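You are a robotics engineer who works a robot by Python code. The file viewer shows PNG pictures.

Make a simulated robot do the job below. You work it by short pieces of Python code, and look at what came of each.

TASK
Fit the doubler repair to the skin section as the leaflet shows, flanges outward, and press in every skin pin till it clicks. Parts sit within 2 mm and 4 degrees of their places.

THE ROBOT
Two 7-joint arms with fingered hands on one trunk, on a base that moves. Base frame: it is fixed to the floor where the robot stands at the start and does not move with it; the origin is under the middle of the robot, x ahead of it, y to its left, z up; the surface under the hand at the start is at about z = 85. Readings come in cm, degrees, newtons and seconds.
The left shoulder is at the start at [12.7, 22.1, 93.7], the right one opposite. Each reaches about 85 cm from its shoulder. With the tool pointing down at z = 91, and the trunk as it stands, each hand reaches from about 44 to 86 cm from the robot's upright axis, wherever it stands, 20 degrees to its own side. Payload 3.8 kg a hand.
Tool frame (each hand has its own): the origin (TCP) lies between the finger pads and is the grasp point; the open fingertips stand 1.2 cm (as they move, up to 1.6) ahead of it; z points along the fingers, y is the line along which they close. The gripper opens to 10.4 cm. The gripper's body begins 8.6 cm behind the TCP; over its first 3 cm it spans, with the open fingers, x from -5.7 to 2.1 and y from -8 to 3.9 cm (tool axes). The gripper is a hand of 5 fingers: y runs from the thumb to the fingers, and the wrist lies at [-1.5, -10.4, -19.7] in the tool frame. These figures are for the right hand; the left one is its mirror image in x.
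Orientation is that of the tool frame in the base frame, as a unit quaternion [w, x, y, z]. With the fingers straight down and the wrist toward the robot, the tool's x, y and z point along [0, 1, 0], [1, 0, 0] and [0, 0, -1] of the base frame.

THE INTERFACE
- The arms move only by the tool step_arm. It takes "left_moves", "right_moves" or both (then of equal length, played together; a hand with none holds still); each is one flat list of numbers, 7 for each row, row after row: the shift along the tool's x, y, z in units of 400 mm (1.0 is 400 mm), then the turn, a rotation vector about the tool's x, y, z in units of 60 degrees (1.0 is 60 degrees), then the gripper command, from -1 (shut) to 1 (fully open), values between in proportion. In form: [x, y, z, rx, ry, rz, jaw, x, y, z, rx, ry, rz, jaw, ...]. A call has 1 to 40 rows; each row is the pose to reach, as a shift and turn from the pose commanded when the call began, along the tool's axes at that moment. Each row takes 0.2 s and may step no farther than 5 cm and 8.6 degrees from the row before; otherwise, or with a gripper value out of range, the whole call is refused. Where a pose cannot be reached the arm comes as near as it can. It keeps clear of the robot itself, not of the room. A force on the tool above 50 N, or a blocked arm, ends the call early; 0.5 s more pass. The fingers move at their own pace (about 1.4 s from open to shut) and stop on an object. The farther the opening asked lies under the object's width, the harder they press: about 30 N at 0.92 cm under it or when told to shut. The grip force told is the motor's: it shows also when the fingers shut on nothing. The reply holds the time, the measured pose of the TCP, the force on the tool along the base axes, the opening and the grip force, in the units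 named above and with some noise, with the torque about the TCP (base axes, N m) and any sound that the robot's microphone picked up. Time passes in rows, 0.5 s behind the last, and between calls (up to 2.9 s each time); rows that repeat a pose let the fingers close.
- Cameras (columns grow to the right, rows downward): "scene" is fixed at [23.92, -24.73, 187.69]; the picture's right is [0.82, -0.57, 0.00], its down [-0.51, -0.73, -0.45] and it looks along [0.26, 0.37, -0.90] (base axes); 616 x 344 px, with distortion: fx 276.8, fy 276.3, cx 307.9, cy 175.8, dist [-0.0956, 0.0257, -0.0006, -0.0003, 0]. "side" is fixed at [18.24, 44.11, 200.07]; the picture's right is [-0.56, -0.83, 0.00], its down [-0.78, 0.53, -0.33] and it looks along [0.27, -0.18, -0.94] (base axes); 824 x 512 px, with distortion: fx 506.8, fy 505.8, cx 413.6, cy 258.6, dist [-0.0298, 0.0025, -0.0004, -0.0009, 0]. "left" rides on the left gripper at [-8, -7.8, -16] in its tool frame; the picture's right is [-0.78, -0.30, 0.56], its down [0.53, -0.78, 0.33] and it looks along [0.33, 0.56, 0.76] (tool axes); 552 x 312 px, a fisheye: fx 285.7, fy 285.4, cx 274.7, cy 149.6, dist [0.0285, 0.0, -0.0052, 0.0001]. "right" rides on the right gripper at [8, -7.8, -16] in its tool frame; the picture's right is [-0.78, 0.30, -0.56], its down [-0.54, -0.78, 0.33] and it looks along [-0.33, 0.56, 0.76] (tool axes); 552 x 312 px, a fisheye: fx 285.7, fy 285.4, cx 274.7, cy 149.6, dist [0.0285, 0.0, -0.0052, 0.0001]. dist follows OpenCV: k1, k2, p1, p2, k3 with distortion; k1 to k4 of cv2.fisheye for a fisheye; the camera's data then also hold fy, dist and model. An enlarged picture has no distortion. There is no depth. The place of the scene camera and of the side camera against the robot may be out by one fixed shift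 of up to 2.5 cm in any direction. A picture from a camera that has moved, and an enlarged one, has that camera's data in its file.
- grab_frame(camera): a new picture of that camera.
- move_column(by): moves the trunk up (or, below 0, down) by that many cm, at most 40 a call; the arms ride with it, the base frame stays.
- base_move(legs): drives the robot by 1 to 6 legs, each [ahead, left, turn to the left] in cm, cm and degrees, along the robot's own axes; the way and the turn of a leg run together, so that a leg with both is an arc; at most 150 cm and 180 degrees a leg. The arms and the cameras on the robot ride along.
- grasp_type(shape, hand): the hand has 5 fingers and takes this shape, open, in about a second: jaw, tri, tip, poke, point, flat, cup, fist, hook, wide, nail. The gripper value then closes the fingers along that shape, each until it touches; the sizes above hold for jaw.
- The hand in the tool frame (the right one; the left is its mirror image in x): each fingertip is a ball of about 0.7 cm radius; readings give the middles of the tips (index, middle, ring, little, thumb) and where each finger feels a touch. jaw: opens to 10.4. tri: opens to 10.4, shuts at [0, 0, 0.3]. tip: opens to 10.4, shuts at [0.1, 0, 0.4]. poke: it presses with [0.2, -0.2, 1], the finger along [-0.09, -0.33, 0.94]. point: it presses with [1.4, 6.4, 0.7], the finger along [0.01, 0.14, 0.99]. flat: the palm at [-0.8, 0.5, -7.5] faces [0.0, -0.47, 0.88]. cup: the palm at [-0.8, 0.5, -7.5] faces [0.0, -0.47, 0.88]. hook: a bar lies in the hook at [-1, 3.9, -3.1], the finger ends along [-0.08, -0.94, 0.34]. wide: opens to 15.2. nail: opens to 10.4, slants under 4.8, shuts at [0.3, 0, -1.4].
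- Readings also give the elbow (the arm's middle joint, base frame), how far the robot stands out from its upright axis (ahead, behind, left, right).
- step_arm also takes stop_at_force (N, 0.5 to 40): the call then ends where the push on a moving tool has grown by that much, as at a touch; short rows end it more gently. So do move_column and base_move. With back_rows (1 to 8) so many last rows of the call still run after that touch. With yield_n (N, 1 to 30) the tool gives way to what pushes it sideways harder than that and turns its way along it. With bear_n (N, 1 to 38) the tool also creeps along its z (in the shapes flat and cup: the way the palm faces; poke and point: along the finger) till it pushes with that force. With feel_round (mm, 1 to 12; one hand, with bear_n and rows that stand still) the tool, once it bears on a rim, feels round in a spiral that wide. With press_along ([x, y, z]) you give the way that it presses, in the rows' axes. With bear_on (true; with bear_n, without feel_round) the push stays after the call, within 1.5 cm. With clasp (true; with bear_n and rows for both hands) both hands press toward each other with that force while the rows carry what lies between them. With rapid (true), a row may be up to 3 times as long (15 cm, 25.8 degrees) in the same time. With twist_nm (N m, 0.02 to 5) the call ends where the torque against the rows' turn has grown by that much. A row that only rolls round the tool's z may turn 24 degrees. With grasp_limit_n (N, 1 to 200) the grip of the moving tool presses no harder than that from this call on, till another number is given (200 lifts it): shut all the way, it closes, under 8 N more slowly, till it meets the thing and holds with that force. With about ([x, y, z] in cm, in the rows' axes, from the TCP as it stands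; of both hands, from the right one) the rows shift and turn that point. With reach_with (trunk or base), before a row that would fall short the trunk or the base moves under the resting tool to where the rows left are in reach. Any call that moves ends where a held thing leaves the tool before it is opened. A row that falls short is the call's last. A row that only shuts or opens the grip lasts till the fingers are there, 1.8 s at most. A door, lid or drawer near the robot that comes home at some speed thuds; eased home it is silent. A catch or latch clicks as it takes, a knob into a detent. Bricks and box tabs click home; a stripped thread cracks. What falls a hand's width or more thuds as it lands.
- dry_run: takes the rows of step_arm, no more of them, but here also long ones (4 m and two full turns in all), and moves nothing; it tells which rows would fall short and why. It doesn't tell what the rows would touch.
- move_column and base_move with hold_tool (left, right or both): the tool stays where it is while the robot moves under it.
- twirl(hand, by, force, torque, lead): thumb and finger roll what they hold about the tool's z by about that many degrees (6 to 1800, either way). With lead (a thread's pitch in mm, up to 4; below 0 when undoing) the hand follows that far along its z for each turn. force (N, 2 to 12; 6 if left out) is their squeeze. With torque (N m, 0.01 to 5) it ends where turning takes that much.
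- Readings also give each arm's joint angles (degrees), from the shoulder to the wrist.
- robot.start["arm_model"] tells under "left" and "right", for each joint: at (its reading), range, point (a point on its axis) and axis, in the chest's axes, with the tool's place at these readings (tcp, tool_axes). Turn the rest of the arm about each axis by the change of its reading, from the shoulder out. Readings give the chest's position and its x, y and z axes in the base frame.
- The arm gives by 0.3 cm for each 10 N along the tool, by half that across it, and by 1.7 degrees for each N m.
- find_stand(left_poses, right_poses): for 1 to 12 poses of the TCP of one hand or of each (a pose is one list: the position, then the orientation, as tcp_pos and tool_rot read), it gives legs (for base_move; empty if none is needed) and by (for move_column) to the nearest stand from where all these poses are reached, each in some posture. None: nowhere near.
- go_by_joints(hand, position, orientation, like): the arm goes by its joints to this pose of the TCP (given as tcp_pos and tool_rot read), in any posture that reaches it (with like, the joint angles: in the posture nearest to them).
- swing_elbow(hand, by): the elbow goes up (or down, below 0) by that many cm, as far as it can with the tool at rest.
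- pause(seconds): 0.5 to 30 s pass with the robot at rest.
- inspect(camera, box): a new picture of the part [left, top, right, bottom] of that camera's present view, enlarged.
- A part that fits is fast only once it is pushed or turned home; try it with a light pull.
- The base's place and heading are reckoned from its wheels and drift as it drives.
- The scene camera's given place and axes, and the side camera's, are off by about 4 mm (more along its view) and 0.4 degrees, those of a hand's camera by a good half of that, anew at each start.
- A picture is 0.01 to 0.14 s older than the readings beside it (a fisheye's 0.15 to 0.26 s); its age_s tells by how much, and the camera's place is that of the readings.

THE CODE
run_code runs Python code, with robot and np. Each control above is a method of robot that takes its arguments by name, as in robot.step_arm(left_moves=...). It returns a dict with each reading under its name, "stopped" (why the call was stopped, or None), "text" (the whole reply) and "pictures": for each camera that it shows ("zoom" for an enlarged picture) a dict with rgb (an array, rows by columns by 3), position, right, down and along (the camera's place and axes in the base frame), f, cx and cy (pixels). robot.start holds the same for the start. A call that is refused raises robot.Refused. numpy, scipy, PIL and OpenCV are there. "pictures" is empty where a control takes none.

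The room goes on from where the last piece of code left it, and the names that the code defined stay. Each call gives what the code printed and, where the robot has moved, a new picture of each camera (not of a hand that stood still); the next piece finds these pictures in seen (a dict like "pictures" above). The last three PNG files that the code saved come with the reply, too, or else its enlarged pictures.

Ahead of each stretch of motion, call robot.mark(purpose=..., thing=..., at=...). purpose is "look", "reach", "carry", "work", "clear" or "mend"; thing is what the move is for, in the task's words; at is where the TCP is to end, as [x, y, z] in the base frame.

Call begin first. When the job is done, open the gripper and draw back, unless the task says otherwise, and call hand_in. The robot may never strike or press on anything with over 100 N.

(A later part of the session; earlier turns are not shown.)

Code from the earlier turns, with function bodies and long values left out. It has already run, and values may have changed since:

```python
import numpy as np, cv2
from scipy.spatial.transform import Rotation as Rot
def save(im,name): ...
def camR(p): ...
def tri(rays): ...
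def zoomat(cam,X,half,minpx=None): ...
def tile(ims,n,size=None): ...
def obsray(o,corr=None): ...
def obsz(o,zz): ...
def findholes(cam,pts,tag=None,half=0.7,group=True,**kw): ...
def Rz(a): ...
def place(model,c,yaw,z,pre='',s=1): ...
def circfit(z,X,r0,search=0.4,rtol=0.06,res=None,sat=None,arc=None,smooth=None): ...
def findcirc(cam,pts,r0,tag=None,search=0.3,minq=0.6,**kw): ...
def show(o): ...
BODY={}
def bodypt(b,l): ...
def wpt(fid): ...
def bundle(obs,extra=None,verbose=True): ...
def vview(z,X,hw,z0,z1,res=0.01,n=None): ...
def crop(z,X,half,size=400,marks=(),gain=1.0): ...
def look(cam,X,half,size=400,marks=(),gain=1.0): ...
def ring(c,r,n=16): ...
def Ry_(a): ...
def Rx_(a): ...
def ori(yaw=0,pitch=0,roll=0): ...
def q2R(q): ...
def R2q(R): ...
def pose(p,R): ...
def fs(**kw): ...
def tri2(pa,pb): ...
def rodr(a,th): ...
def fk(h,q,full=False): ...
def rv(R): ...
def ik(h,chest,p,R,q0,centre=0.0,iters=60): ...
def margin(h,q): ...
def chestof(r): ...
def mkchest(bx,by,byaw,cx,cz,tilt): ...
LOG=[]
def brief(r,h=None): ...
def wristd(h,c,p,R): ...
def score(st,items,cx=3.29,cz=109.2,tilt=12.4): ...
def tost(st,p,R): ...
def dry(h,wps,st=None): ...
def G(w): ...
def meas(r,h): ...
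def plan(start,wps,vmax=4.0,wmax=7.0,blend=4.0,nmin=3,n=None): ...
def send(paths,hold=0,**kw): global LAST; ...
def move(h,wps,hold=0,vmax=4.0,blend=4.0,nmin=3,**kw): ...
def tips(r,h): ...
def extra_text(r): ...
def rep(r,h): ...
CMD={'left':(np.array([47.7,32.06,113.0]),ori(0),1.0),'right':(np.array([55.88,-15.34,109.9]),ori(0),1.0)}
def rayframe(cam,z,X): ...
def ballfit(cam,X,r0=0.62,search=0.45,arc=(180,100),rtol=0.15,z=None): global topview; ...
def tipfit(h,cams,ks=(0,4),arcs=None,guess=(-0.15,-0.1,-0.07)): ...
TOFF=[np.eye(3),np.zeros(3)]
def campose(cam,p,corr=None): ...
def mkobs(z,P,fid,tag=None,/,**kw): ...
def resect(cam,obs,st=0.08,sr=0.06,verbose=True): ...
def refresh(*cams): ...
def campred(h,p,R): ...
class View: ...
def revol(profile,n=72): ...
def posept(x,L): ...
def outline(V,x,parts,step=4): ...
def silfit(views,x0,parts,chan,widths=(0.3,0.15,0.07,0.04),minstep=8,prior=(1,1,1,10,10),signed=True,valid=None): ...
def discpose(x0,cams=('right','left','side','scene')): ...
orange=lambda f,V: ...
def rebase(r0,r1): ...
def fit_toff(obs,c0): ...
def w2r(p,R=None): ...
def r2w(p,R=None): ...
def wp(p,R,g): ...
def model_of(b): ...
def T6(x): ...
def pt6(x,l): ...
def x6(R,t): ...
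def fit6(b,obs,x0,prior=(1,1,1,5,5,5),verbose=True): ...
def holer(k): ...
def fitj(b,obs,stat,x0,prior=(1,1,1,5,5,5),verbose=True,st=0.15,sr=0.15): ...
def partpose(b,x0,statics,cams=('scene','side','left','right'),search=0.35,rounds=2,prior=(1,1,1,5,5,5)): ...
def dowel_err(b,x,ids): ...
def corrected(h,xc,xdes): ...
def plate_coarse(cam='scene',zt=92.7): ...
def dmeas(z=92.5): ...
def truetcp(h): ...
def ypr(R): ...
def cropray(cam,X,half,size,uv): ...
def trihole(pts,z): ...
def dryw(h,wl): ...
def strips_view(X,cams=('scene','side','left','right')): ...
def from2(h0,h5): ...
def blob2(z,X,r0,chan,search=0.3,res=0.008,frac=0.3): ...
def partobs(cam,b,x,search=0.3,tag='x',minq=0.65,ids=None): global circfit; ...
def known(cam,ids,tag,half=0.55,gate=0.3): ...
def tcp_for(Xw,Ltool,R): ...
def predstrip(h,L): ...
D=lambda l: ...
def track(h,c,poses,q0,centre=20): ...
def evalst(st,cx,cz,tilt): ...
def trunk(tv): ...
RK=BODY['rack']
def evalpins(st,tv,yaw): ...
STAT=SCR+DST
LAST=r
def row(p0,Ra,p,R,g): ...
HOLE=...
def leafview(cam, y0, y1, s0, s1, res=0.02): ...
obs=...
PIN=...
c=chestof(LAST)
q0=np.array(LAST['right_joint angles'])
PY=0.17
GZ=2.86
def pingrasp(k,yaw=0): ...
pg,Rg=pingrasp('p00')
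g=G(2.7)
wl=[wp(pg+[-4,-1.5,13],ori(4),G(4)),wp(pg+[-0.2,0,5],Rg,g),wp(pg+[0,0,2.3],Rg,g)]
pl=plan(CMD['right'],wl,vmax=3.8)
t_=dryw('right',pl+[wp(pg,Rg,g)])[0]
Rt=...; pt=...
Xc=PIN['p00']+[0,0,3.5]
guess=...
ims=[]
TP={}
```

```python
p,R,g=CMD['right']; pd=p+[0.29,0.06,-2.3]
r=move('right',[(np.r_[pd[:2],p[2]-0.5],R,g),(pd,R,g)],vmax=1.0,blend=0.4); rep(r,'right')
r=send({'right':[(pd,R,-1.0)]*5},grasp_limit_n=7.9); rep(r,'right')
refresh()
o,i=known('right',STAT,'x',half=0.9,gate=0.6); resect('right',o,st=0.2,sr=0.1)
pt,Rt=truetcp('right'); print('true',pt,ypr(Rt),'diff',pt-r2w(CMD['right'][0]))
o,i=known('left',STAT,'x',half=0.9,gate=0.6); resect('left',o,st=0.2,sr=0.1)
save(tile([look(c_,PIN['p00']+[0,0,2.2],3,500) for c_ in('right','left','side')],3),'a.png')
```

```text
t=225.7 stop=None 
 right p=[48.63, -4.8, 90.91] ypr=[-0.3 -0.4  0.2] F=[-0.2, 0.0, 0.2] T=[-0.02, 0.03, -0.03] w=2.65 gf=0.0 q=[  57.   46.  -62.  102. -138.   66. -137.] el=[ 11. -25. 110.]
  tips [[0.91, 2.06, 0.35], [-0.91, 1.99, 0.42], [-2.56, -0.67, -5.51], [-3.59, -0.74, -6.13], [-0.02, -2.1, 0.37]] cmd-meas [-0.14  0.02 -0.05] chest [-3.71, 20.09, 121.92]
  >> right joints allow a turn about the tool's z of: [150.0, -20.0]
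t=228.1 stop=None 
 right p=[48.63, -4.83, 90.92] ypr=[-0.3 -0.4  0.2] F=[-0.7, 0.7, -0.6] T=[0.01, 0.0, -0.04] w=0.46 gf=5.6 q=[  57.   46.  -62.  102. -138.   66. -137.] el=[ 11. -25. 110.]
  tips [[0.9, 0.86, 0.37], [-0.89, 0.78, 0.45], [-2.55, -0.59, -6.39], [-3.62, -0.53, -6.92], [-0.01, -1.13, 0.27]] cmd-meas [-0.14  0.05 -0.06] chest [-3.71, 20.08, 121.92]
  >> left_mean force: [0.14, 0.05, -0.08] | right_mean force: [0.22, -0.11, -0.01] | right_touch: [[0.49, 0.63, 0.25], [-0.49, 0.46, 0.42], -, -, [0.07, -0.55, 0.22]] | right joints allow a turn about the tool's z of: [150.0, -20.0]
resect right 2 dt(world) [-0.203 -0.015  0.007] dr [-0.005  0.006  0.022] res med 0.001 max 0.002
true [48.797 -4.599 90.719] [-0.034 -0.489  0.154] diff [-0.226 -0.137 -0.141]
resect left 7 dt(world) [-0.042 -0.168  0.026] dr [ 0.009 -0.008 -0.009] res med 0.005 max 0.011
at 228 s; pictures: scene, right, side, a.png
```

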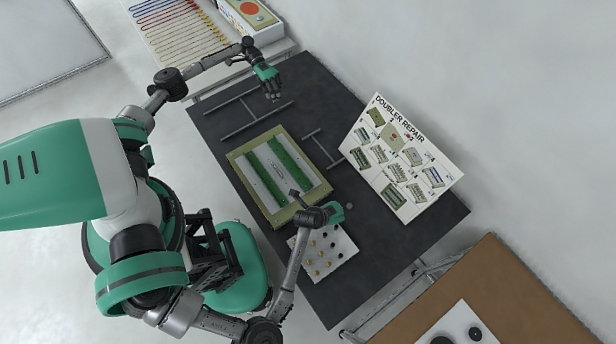

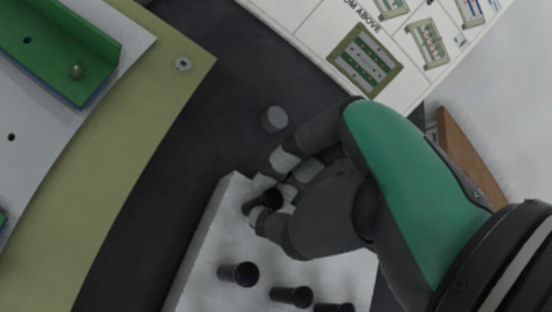

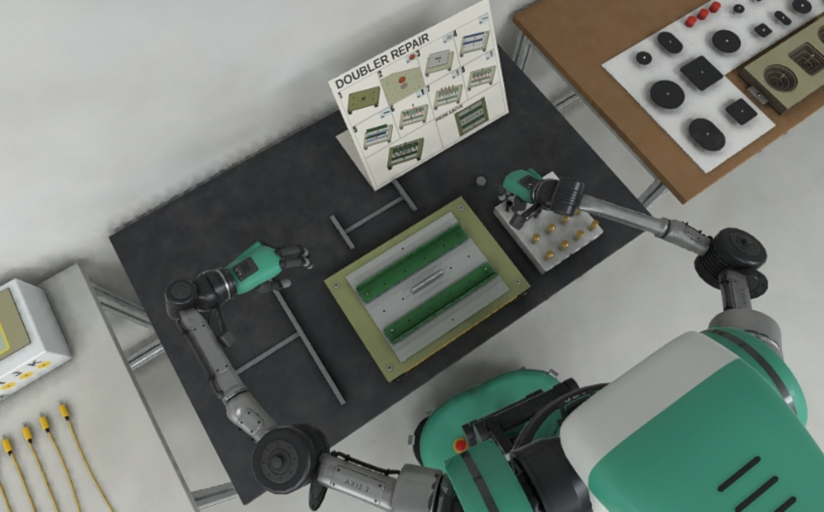

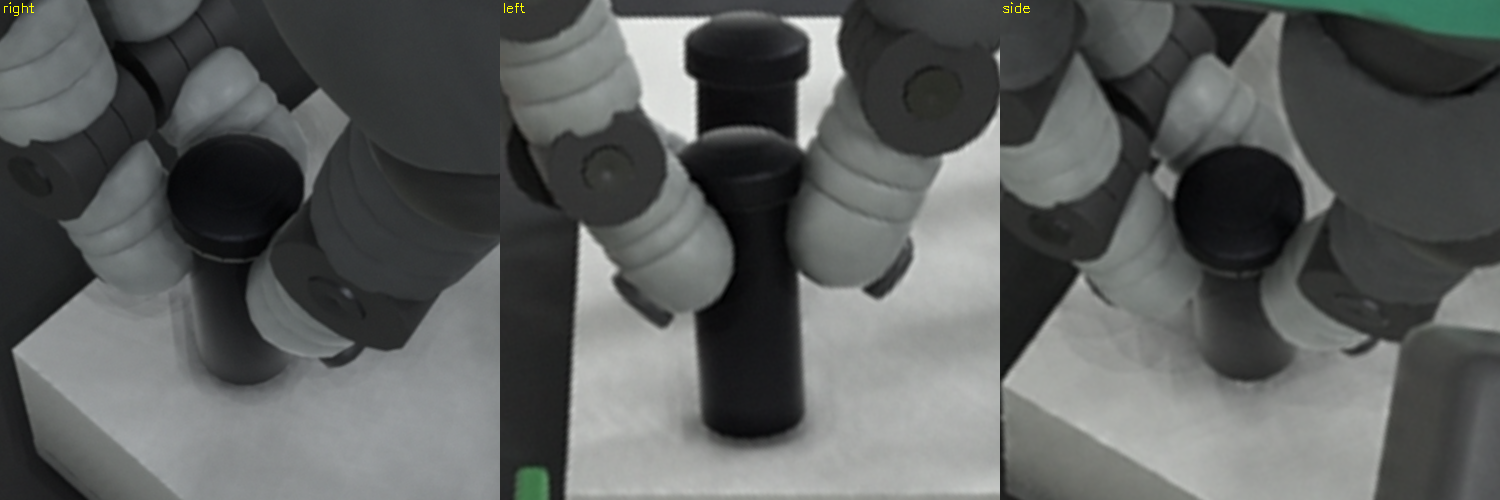

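```python
p,R,g=CMD['right']; Rh=ori(12); ph=HOLE['M4']+[0,0,2.6+GZ]-Rh@[0,PY,0]+[0.2,0.1,0]
robot.mark(purpose='carry',thing='black skin pin',at=[float(v) for v in w2r(ph-[0,0,2.6])])
lift=[(p,R,g)]+[(p+[0,0,dz],R,g) for dz in(0.3,1.0,2.0)]
pl=plan(lift[-1],[(p+[0,0.3,5.3],R,g),wp(ph+[0.3,-2,0.8],Rh,g),wp(ph,Rh,g)],vmax=3.2,blend=2.0)
r=send({'right':lift+pl},hold=2); rep(r,'right')
def calib(cams=('left','right'),ids=None):
    for c_ in cams:
        o,i=known(c_,ids or STAT,'x',half=0.9,gate=0.6)
        if len(o)>=2: resect(c_,o,st=0.2,sr=0.1)
        else: print('few refs',c_,len(o))
refresh(); calib()
pt,Rt=truetcp('right'); print('true',pt,ypr(Rt),'diff',pt-r2w(CMD['right'][0]))
Xp=HOLE['M4']+[0,0,2.8]
save(tile([look(c_,Xp,3.5,600) for c_ in('right','left','scene','side')],2),'a.png')
```

```text
t=231.2 stop=None 
 right p=[43.39, 10.58, 95.69] ypr=[11.4 -0.1 -0.1] F=[-0.3, 0.4, -0.3] T=[0.02, -0.02, 0.0] w=0.42 gf=8.1 q=[  63.   34.  -68.  114. -141.   79. -130.] el=[ 16. -20. 109.]
  tips [[0.9, 0.86, 0.37], [-0.89, 0.78, 0.45], [-2.54, -0.43, -6.53], [-3.67, -0.41, -7.08], [-0.05, -0.99, 0.3]] cmd-meas [0.08 0.18 0.03] chest [-3.72, 20.09, 121.92]
  >> left_mean force: [-0.48, 0.27, 0.09] | right_mean force: [-0.01, 0.64, -0.11] | right_touch: [[0.59, 0.61, 0.33], [-0.56, 0.47, 0.4], -, -, [0.07, -0.46, 0.21]] | right joints allow a turn about the tool's z of: [310.0, -30.0]
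resect left 7 dt(world) [-0.034 -0.155  0.012] dr [ 0.011 -0.001 -0.015] res med 0.006 max 0.012
resect right 6 dt(world) [-0.164  0.081 -0.012] dr [0.03  0.013 0.015] res med 0.001 max 0.003
true [43.551 10.788 95.582] [11.69  -0.177 -0.06 ] diff [-0.357 -0.254 -0.134]
at 231 s; pictures: scene, right, side, a.png
```

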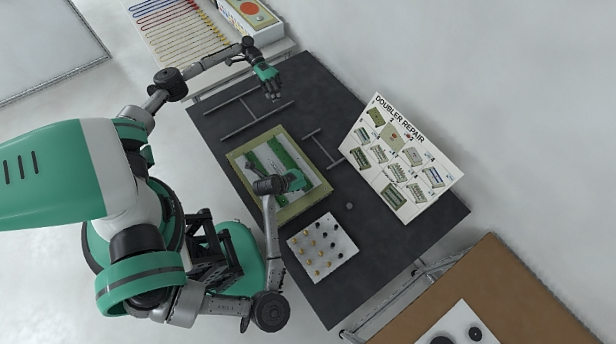

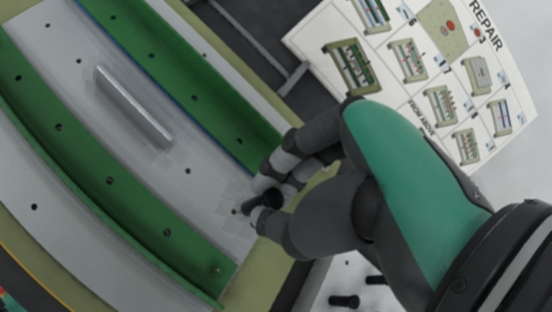

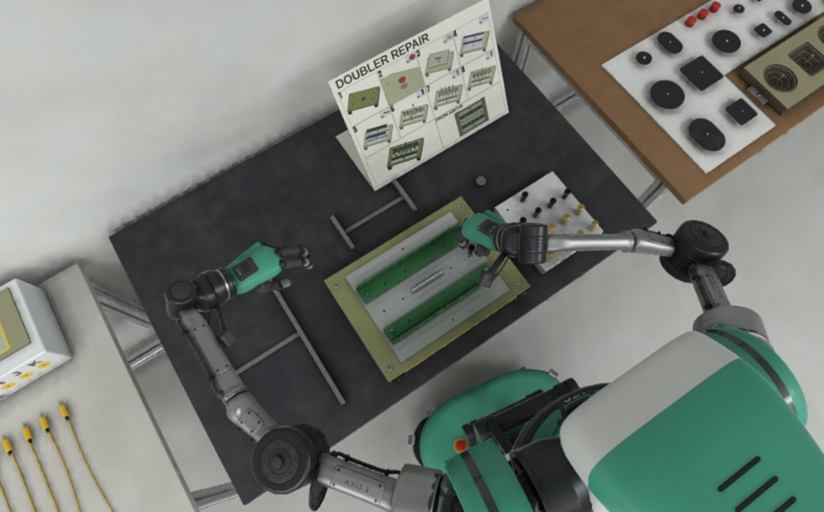

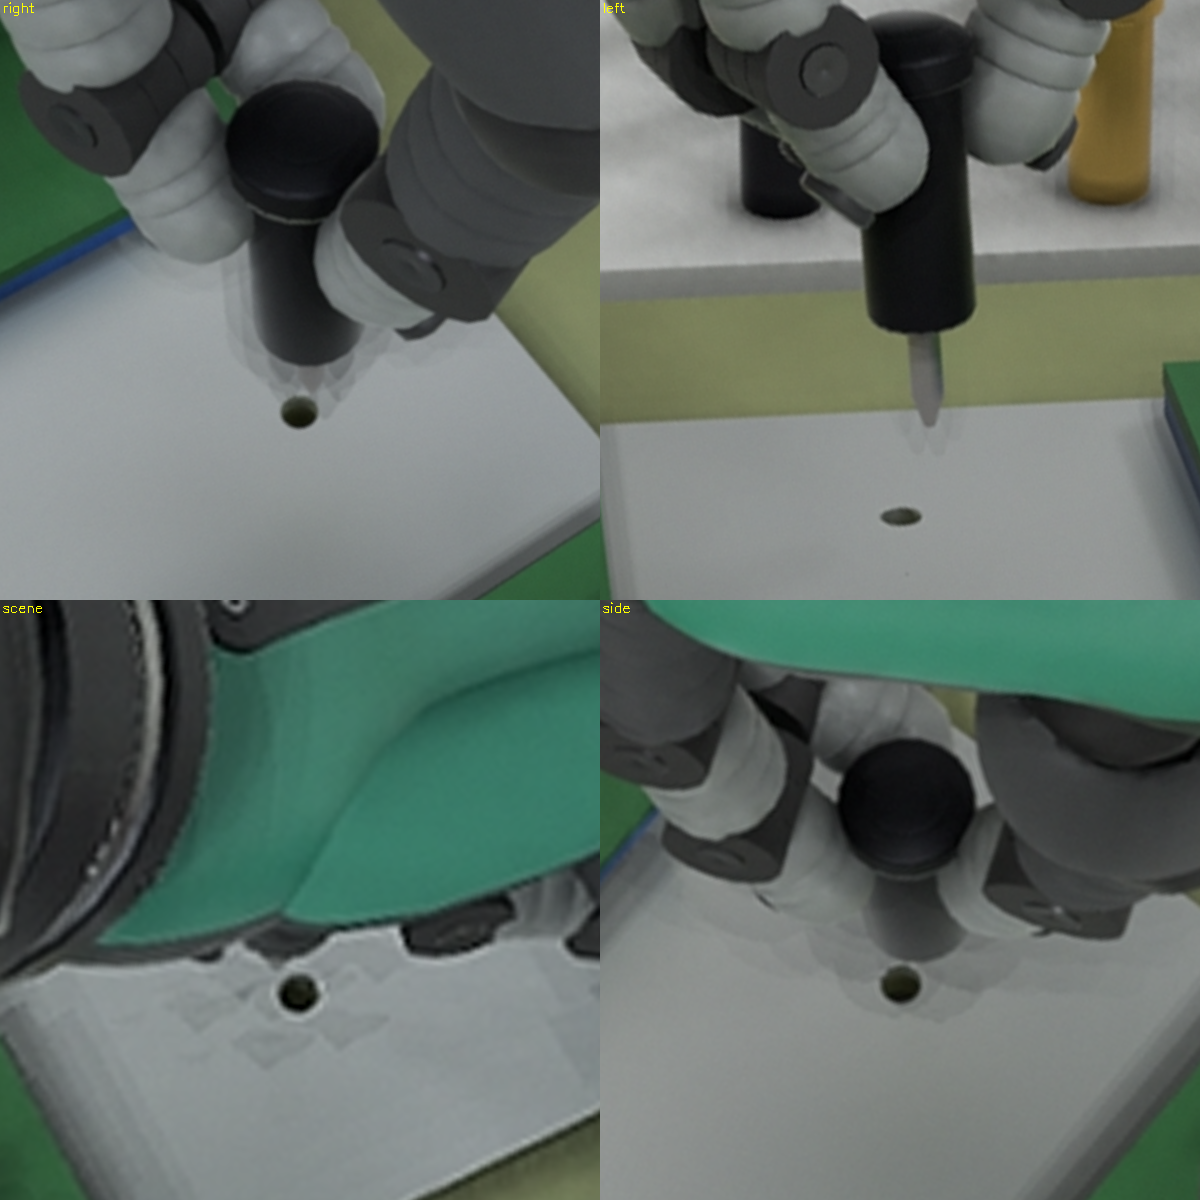

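```python
src='''
STEM={'k':(0.19,1.45),'b':(0.23,2.1)}
def pinparts(kind):
    rs,ls=STEM[kind]
    return [revol([(0.59,0.0),(0.625,0.04),(0.625,3.0)]),revol([(0.775,3.0),(0.785,3.03),(0.785,3.28),(0.72,3.36),(0.5,3.46),(0.2,3.51)]),revol([(rs,0.0),(rs,-ls+0.42),(0.07,-ls)])]
CAPS=[((1.0,0.85,0.2),(1.0,1.85,-1.2),0.78),((-0.8,0.9,0.25),(-0.8,1.95,-1.15),0.78),((0.1,-1.05,0.15),(0.1,-2.0,-1.55),0.86),((0.1,-2.0,-1.55),(-0.2,-3.3,-4.5),1.15),((1.0,1.85,-1.2),(1.0,2.9,-3.2),0.9),((1.0,1.3,0.7),(1.0,1.7,0.35),0.35),((-0.2,-3.3,-4.5),(-0.5,-4.5,-9),2.0)]
def occluded(t,P,pt,Rt,mg=0.08):
    d=P-t; Dd=np.linalg.norm(d,axis=1); d=d/Dd[:,None]; occ=np.zeros(len(P),bool)
    for a,b,r in CAPS:
        for s in np.linspace(0,1,7):
            c=pt+Rt@((1-s)*np.array(a)+s*np.array(b)); w=c-t; dep=d@w; dist=np.linalg.norm(w-d*dep[:,None],axis=1)
            occ|=(dist<r+mg)&(dep-np.sqrt(np.maximum(r*r-dist**2,0))<Dd+0.15)
    return occ
def pinfit(x0,kind,cams=('left','right','side'),hand=True,widths=(0.3,0.15,0.07,0.04),prior=(0.5,0.5,0.5,6,6),zmin=None,views=None):
    pt,Rt=truetcp('right'); parts=pinparts(kind); x=np.array(x0,float)
    views=views or [View(c,x[:3]+[0,0,1.0],3.0) for c in cams]
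    for ws in (widths[:2],widths[1:]):
        xc=x.copy()
        def valid(V,L,q,n):
            P=posept(xc,L); ok=~occluded(V.t,P,pt,Rt) if hand else np.ones(len(P),bool)
            if V.cam!='left': ok&=L[:,2]>-0.01
            if zmin is not None: ok&=P[:,2]>zmin
            return ok
        x,sd,info,ims=silfit(views,x,parts,lambda f,V:f,widths=ws,minstep=6,prior=prior,signed=False,valid=valid)
    out=[]
    for V in views:
        im=V.im.copy(); L,q,n=outline(V,x,parts,step=9); ok=valid(V,L,q,n)
        for p_,o in zip(q,ok): cv2.circle(im,(int(p_[0]*16),int(p_[1]*16)),16,(255,0,0) if o else (0,120,255),-1,cv2.LINE_AA,4)
        out.append(im)
    return x,sd,info,out,views
def pintip(x,kind): return posept(x,np.array([[0,0,-STEM[kind][1]]]))[0]
'''
open('lib17.py','w').write(src); exec(src)
x0=np.r_[pt+Rt@[0.1,0.2,2.65],0,3]
xp,sd,info,ims,VW=pinfit(x0,'k'); print(xp,sd,info); print('tip-hole',pintip(xp,'k')-HOLE['M4'],'in tool',Rt.T@(xp[:3]-pt))
save(tile(ims,3),'a.png')
```

```text
[43.622 11.018 92.912  1.519  3.53 ] [0.001 0.004 0.005 0.091 0.06 ] [('left', 0.55, -0.004), ('right', 0.26, -0.006), ('side', 0.23, 0.001)]
tip-hole [-0.342  0.08   1.209] in tool [0.214 0.125 2.67 ]
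at 231 s; pictures: a.png
```

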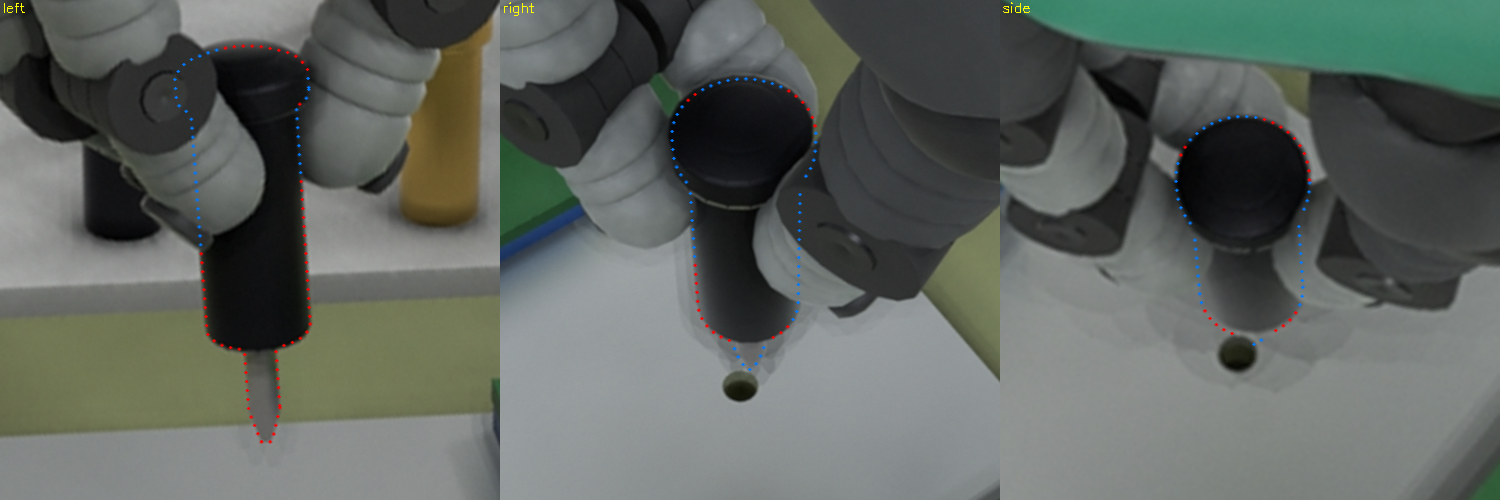

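```python
ims=[]
for k in('p30','p01'):
    X_=PIN[k]+[0,0,1.8]; z=zoomat('left',X_,2.4,minpx=50); im,GZ,GU=vview(z,X_,1.3,87.4,92.0,res=0.007)
    im=im.copy()
    for zz in np.arange(87.5,92,0.5):
        i=int((92-zz)/0.007); im[i,::6]=(255,0,0); cv2.putText(im,'%.1f'%(zz-88),(2,i-2),0,0.4,(255,0,0),1)
    for r_ in(-0.79,-0.625,0.625,0.79): im[::6,int((r_+1.3)/0.007)]=(0,0,255)
    ims.append(im)
X_=xp[:3]; z=zoomat('left',X_+[0,0,1],3,minpx=50); im,GZ,GU=vview(z,X_,1.3,X_[2]-2.0,X_[2]+2.6,res=0.007); im=im.copy()
for zz in np.arange(-1.5,2.6,0.5):
    i=int((2.6-zz)/0.007); im[i,::6]=(255,0,0); cv2.putText(im,'%.1f'%(zz),(2,i-2),0,0.4,(255,0,0),1)
ims.append(im)
save(tile(ims,3),'a.png')
```

```text
at 231 s; pictures: a.png
```

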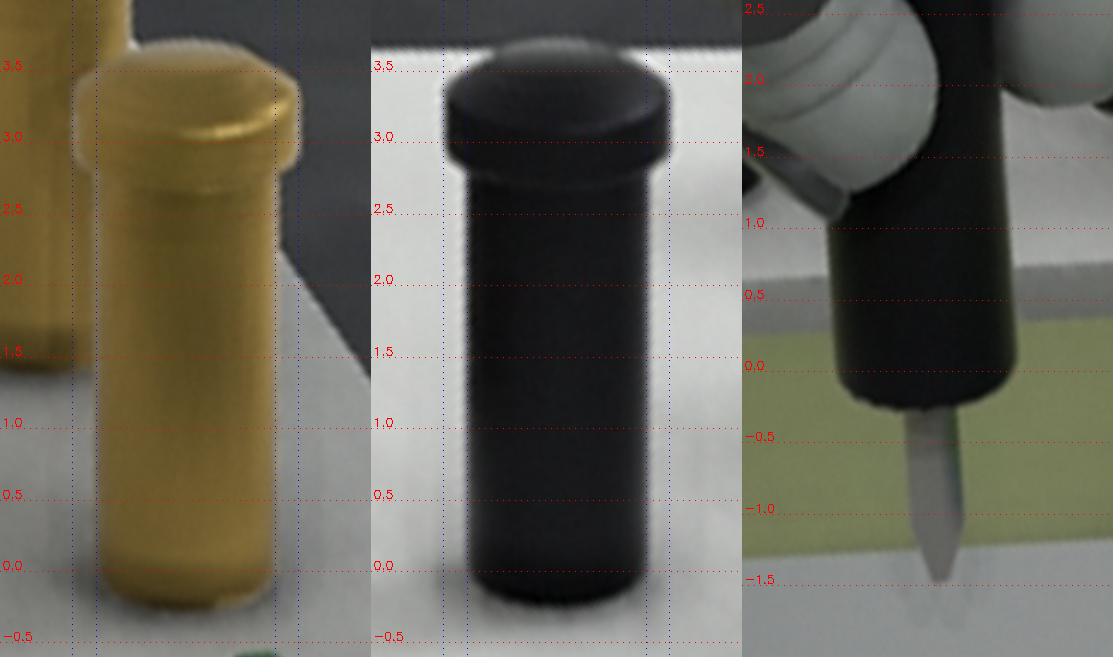

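```python
src='''
def pinparts(kind):
    rs,ls=STEM[kind]
    return [revol([(0.56,0.0),(0.63,0.08),(0.63,3.0)]),revol([(0.775,3.0),(0.79,3.03),(0.79,3.33),(0.72,3.42),(0.45,3.55),(0.15,3.6)]),revol([(rs,0.0),(rs,-ls+0.42),(0.07,-ls)])]
def occluded(t,P,pt,Rt,mg=0.08):
    d=P-t; Dd=np.linalg.norm(d,axis=1); d=d/Dd[:,None]; occ=np.zeros(len(P),bool)
    for a,b,r in CAPS:
        for s in np.linspace(0,1,7):
            c=pt+Rt@((1-s)*np.array(a)+s*np.array(b)); w=c-t; dep=d@w; dist=np.linalg.norm(w-d*dep[:,None],axis=1)
            occ|=(dist<r+mg)&(dep<Dd+0.2)
    return occ
def pinR(x): return Rot.from_rotvec(np.r_[np.radians(x[3:5]),0]).as_matrix()
def pin_to(x,kind,tipgoal,frac=1.0):
    """hand waypoint that stands the pin upright with its tip at tipgoal"""
    dR=Rot.from_rotvec(-frac*np.r_[np.radians(x[3:5]),0]).as_matrix(); tip=pintip(x,kind)
    pt,Rt=truetcp('right'); dp=dR@(pt-tip)+tipgoal-pt
    p,R,g=CMD['right']; return (p+TOFF[0].T@dp,TOFF[0].T@dR@TOFF[0]@R,g)
def pinmeas(kind,hole,Lp=None,cams=('left','right','side'),show=True,zmin=None,quiet=False):
    global LPIN
    refresh()
    for c_ in('left','right'):
        o,i=known(c_,REFS,'x',half=0.9,gate=0.6); o2,i2=partrefs(c_); o=o+o2
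        if len(o)>=2: resect(c_,o,st=0.2,sr=0.1,verbose=not quiet)
        else: print('few refs',c_,len(o))
    pt,Rt=truetcp('right'); Lp=Lp or LPIN
    ax=Rt@Lp[1]; x0=np.r_[pt+Rt@Lp[0],np.degrees(-ax[1]),np.degrees(ax[0])]
    x,sd,info,ims,VW=pinfit(x0,kind,cams=cams,zmin=zmin)
    LPIN=(Rt.T@(x[:3]-pt),Rt.T@pinR(x)[:,2])
    print('pin',x.round(2),info,'| tip-hole',(pintip(x,kind)-HOLE[hole]).round(2),'| in tool',LPIN[0].round(2),np.degrees(LPIN[1][:2]).round(1),'| tcp err',(pt-r2w(CMD['right'][0])).round(2))
    if show: save(tile(ims,3),'a.png')
    return x,ims
def partrefs(cam):
    ob=[];ims=[]
    for b in('g1','g2'):
        ids=[f'{b}_{i}' for i in(1,2,3,4) if f'{b}_{i}' in OPEN]
        if not ids: continue
        o,i=partobs(cam,b,np.r_[BODY[b],0,0],search=0.45,ids=ids); ob+=o; ims+=i
    return ob,ims
'''
open('lib18.py','w').write(src); exec(src)
REFS=list(STAT); OPEN=[f'{b}_{i}' for b in('g1','g2') for i in(1,2,3,4)]
LPIN=(Rt.T@(xp[:3]-pt),Rt.T@pinR(xp)[:,2])
xp,_=pinmeas('k','M4')
w=pin_to(xp,'k',HOLE['M4']+[0,0,0.4]); print(w[0]-CMD['right'][0],ypr(w[1]))
r=move('right',[w],hold=2,vmax=1.0,nmin=3); rep(r,'right')
xp,_=pinmeas('k','M4')
```

```text
resect left 16 dt(world) [-0.039 -0.149  0.032] dr [ 0.032 -0.003 -0.007] res med 0.008 max 0.012
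resect right 14 dt(world) [-0.196  0.101 -0.01 ] dr [ 0.003 -0.044 -0.001] res med 0.009 max 0.016
pin [43.62 11.02 92.89  1.32  3.67] [('left', 0.65, -0.002), ('right', 0.41, -0.001), ('side', 0.27, -0.001)] | tip-hole [-0.34  0.08  1.19] | in tool [0.21 0.14 2.71] [-2.1  3.2] | tcp err [-0.38 -0.24 -0.12]
[ 0.078  0.016 -0.792] [11.718  3.317 -2.058]
t=232.3 stop=None 
 right p=[43.49, 10.62, 94.95] ypr=[11.9  3.2 -1.8] F=[-0.5, 0.1, -1.2] T=[0.01, 0.01, -0.04] w=0.4 gf=7.5 q=[  61.   34.  -68.  115. -147.   78. -129.] el=[ 15. -20. 108.]
  tips [[0.9, 0.86, 0.37], [-0.89, 0.78, 0.45], [-2.54, -0.43, -6.53], [-3.67, -0.41, -7.08], [-0.05, -0.99, 0.3]] cmd-meas [ 0.06  0.16 -0.03] chest [-3.72, 20.08, 121.95]
  >> left_mean force: [0.29, 0.33, -0.4] | right_mean force: [-0.09, -0.15, -0.33] | right_touch: [[0.58, 0.6, 0.32], [-0.44, 0.45, 0.36], -, -, [0.09, -0.5, 0.17]] | right joints allow a turn about the tool's z of: [310.0, -30.0]
resect left 15 dt(world) [-0.055 -0.165  0.037] dr [ 0.029  0.002 -0.002] res med 0.008 max 0.014
resect right 14 dt(world) [-0.202  0.088  0.023] dr [-0.011 -0.065 -0.049] res med 0.009 max 0.014
pin [43.91 11.04 92.11 -1.01 -0.78] [('left', 0.66, -0.003), ('right', 0.43, -0.003), ('side', 0.44, 0.001)] | tip-hole [0.06 0.04 0.41] | in tool [0.18 0.15 2.66] [-0.7  2.6] | tcp err [-0.35 -0.17 -0.16]
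at 232 s; pictures: scene, right, side, a.png
```

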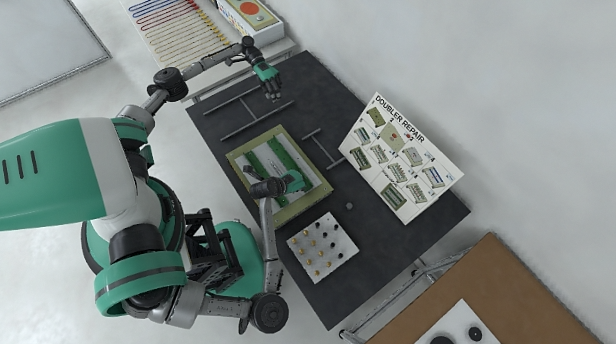

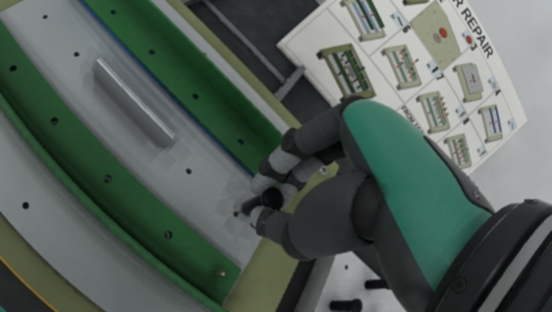

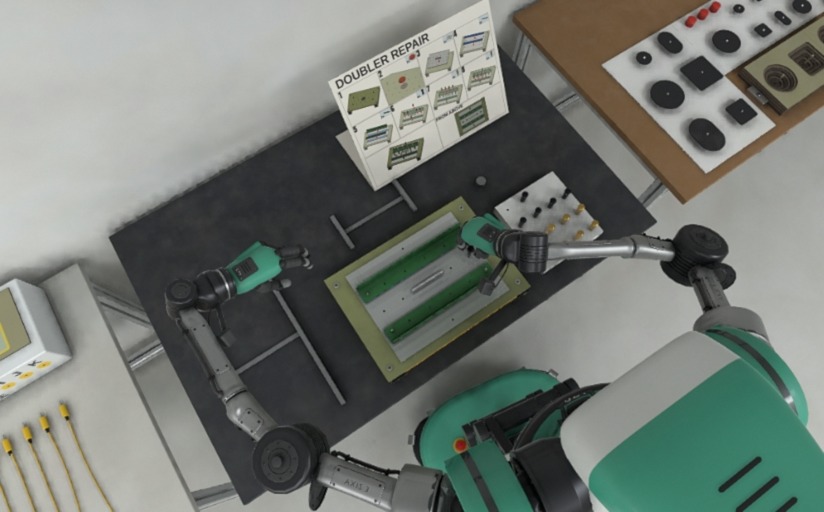

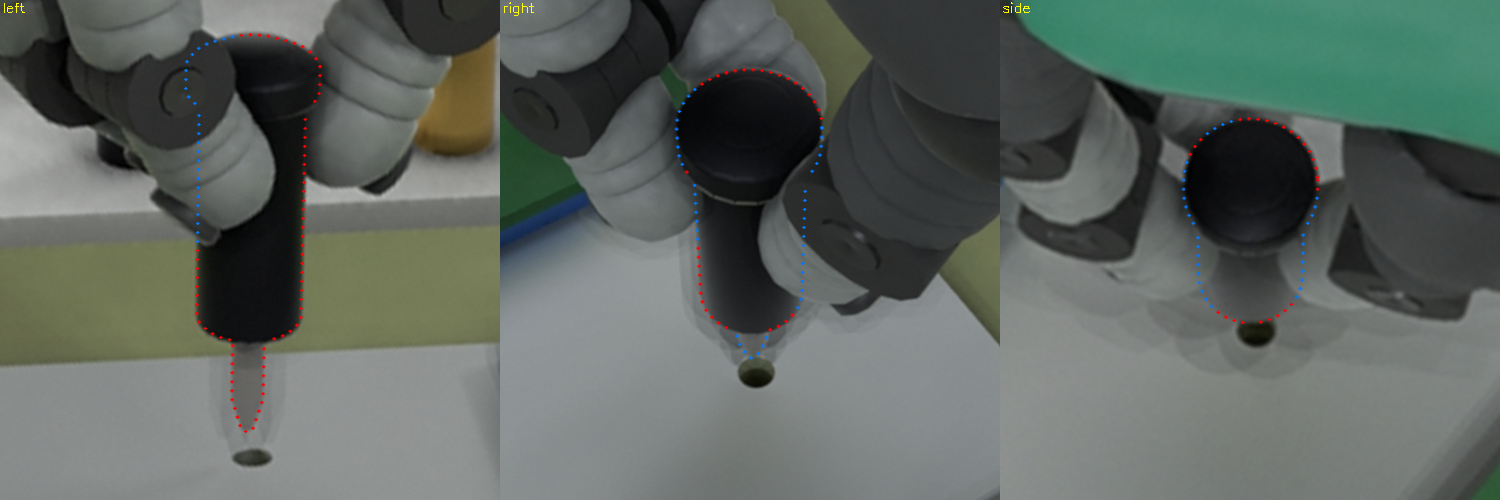

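```python
p,R,g=CMD['right']; d=np.array([-0.05,-0.04,0]); pw=p+d
robot.mark(purpose='work',thing='black skin pin',at=[float(v) for v in pw-[0,0,1.86]])
r=send({'right':[(pw-[0,0,dz],R,g) for dz in(0.15,0.4,0.7,1.0,1.3,1.6,1.9,2.1)]},stop_at_force=4); rep(r,'right'); print(r['text'][-300:])
xp,_=pinmeas('k','M4',zmin=HOLE['M4'][2]+0.02)
```

```text
t=234.1 stop=stopped in row 7 (right hand): the force on the tool changed by as much as was asked; the commanded pose now lies on the row's line, as far along as the tool got 
 right p=[43.54, 10.61, 93.78] ypr=[11.8  3.2 -2. ] F=[-0.4, -0.4, -2.6] T=[-0.02, -0.01, 0.0] w=0.45 gf=7.9 q=[  60.   34.  -69.  115. -148.   76. -129.] el=[ 15. -20. 108.]
  tips [[0.9, 0.86, 0.37], [-0.85, 0.83, 0.42], [-2.54, -0.43, -6.53], [-3.67, -0.41, -7.08], [-0.05, -0.99, 0.3]] cmd-meas [0. 0. 0.] chest [-3.69, 20.07, 121.95]
  >> right_touch: [[0.65, 0.66, 0.38], [-0.49, 0.5, 0.33], -, -, [0.17, -0.55, 0.18]] | right joints allow a turn about the tool's z of: [310.0, -30.0] | stopped in row 7 (right hand): the force on the tool changed by as much as was asked; the commanded pose now lies on the row's line, as far along as the tool got
42.8]
chest position: [-3.69, 20.07, 121.95]
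chest axes: [[0.9811, -0.1791, -0.074], [0.1795, 0.9838, -0.0001], [0.0728, -0.0132, 0.9973]]
stopped in row 7 (right hand): the force on the tool changed by as much as was asked; the commanded pose now lies on the row's line, as far along as the tool got
resect left 15 dt(world) [-0.053 -0.16   0.02 ] dr [0.036 0.003 0.006] res med 0.007 max 0.014
resect right 11 dt(world) [-0.306 -0.028 -0.022] dr [ 0.007 -0.096 -0.039] res med 0.010 max 0.012
pin [43.92 11.13 90.97  1.86  0.99] [('left', 0.56, -0.003), ('right', 0.36, -0.001), ('side', 0.26, -0.005)] | tip-hole [ 0.02  0.2  -0.74] | in tool [0.37 0.12 2.64] [-4.   3.7] | tcp err [-0.25 -0.09 -0.17]
at 234 s; pictures: scene, right, side, a.png
```

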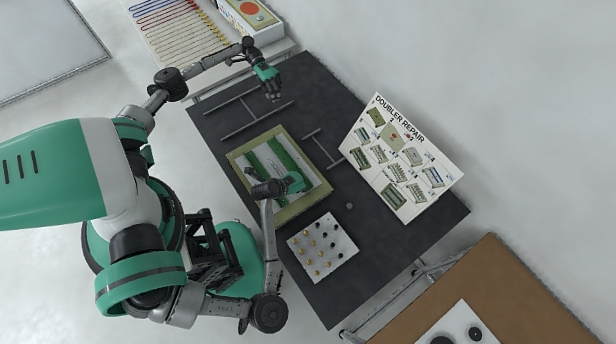

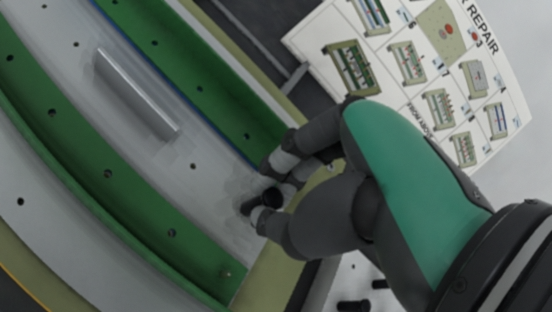

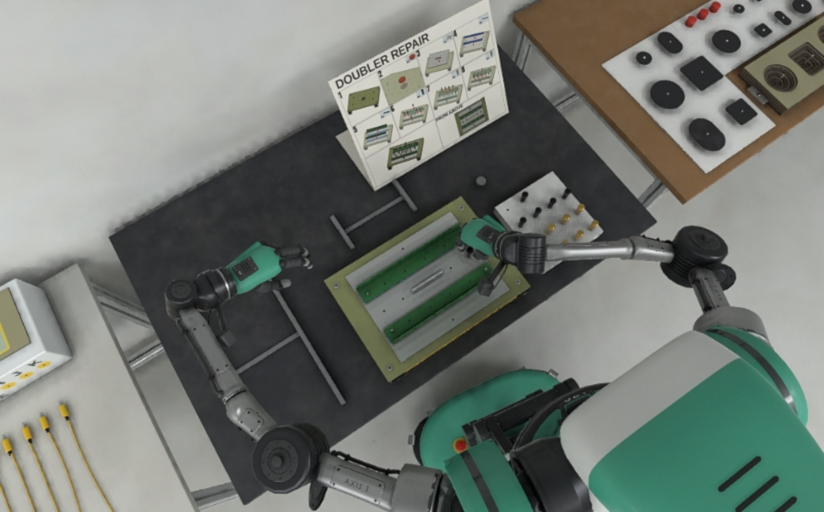

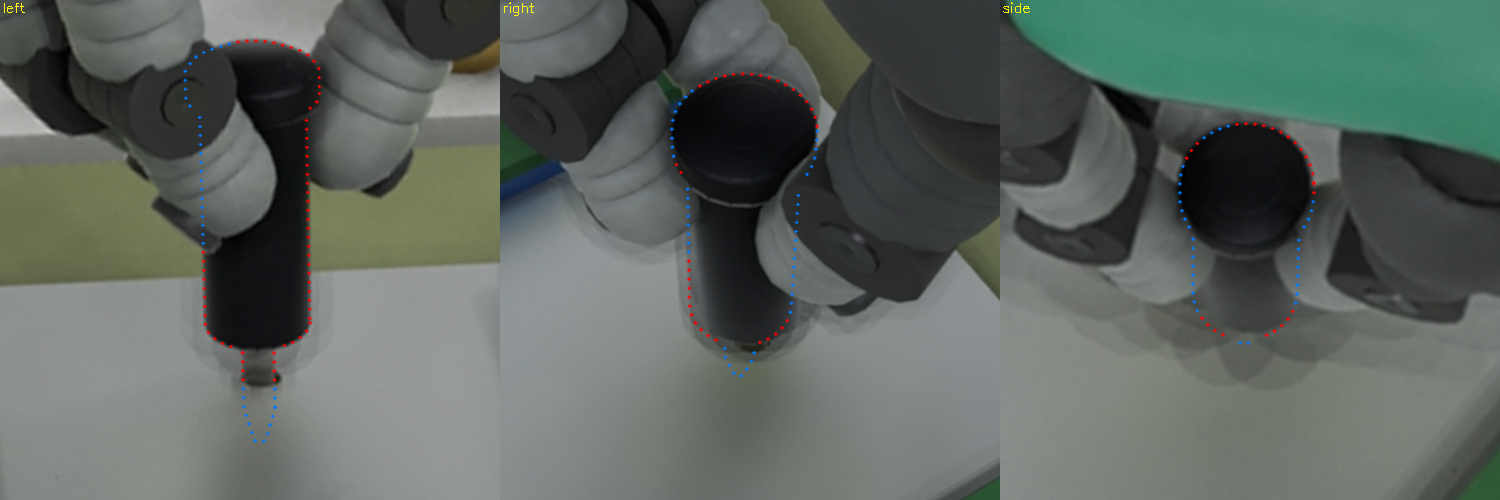

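```python
p,R,g=CMD['right']; p=np.r_[pw[:2],p[2]]
r=send({'right':[(p-[0,0,dz],R,g) for dz in(0.15,0.35,0.55,0.75,0.9,1.05,1.2)]},hold=2,stop_at_force=22); rep(r,'right'); print([ (k,v) for k,v in r.items() if 'sound' in k or 'heard' in k])
xp,_=pinmeas('k','M4',zmin=HOLE['M4'][2]+0.02,quiet=True)
```

```text
t=236.1 stop=None 
 right p=[43.56, 10.66, 93.28] ypr=[11.9  3.6 -1.9] F=[0.1, -0.4, 10.5] T=[-0.02, -0.01, -0.01] w=0.61 gf=7.4 q=[  59.   34.  -70.  114. -149.   75. -129.] el=[ 15. -20. 108.]
  tips [[0.94, 0.84, 0.36], [-0.89, 0.89, 0.31], [-2.54, -0.43, -6.53], [-3.67, -0.41, -7.08], [-0.05, -0.99, 0.3]] cmd-meas [-0.06  0.08 -0.7 ] chest [-3.9, 20.08, 121.91]
  >> left_mean force: [-0.02, 0.25, -0.07] | right_mean force: [-0.32, -0.86, 10.09] | right_touch: [[0.58, 0.47, 0.27], [-0.49, 0.53, 0.4], -, -, [0.09, -0.59, 0.31]] | right joints allow a turn about the tool's z of: [60.0, -30.0]
[]
pin [43.93 11.33 90.74  1.51 -0.19] [('left', 0.48, 0.003), ('right', 0.33, 0.002), ('side', 0.36, 0.004)] | tip-hole [ 0.06  0.39 -0.96] | in tool [0.38 0.13 2.4 ] [-3.3  3.1] | tcp err [-0.22 -0.04  0.56]
at 236 s; pictures: scene, right, side, a.png
```

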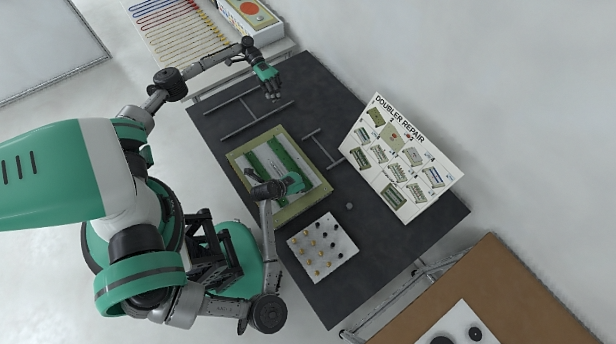

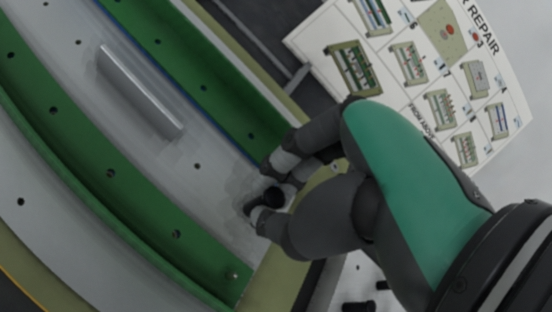

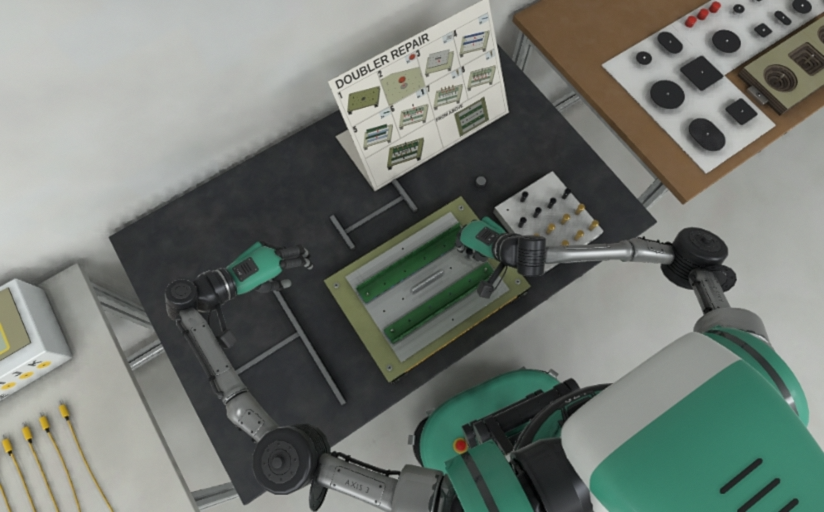

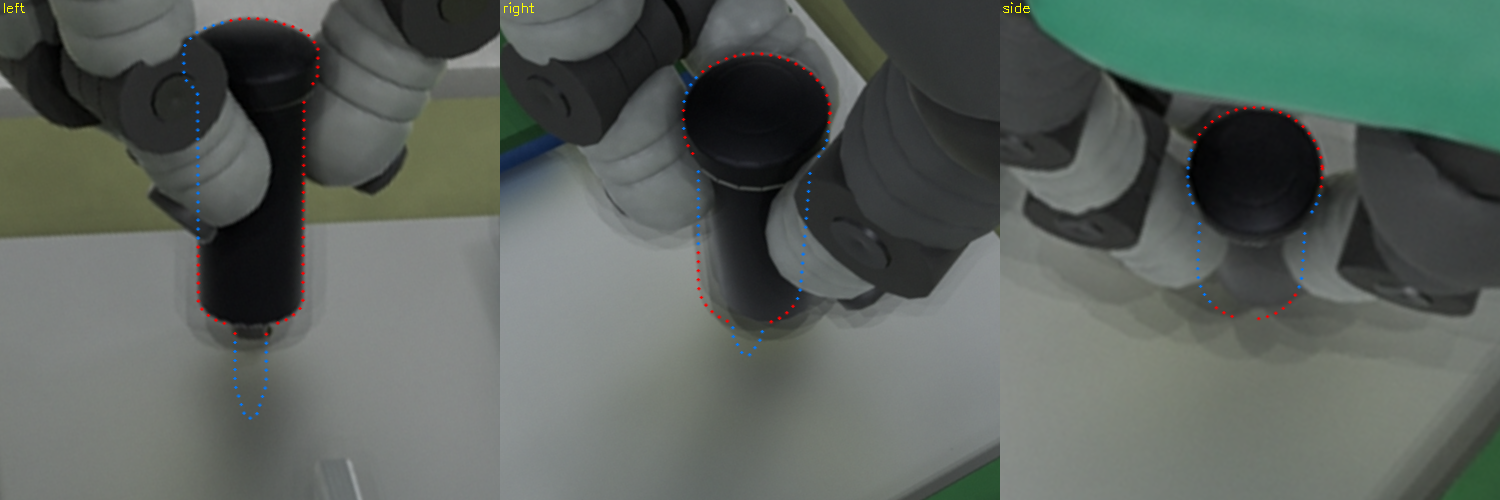

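```python
p,R,g=CMD['right']
r=send({'right':[(p,R,g)]+[(p-[0,0,dz],R,g) for dz in(0.15,0.35,0.55,0.75,0.9,1.0)]},hold=2,stop_at_force=16,grasp_limit_n=14); rep(r,'right')
refresh(); calib(('left',))
save(tile([look(c_,HOLE['M4']+[0,0,1.7],3,500) for c_ in('left','right','side')],3),'a.png')
```

```text
t=238.1 stop=None 
 right p=[43.38, 10.52, 92.55] ypr=[11.8  4.  -2. ] F=[-2.3, -3.5, 13.9] T=[-0.06, -0.05, 0.04] w=0.44 gf=13.8 q=[  59.   34.  -70.  114. -150.   74. -128.] el=[ 15. -20. 108.]
  tips [[0.77, 0.72, 0.3], [-1.03, 0.49, 0.29], [-2.54, -0.42, -6.63], [-3.6, -0.55, -7.06], [-0.17, -0.65, 0.19]] cmd-meas [ 0.12  0.22 -0.97] chest [-3.98, 20.13, 122.03]
  >> left_mean force: [-0.28, -0.08, -0.03] | right_mean force: [-2.46, -3.89, 14.06] | right_touch: [[0.65, 0.67, 0.31], [-0.65, 0.2, 0.91], -, -, [0.01, -0.34, 0.19]] | right joints allow a turn about the tool's z of: [310.0, -30.0] | heard: snap
resect left 7 dt(world) [-0.18  -0.139  0.085] dr [-0.03  -0.003 -0.013] res med 0.006 max 0.012
at 238 s; pictures: scene, right, side, a.png
```

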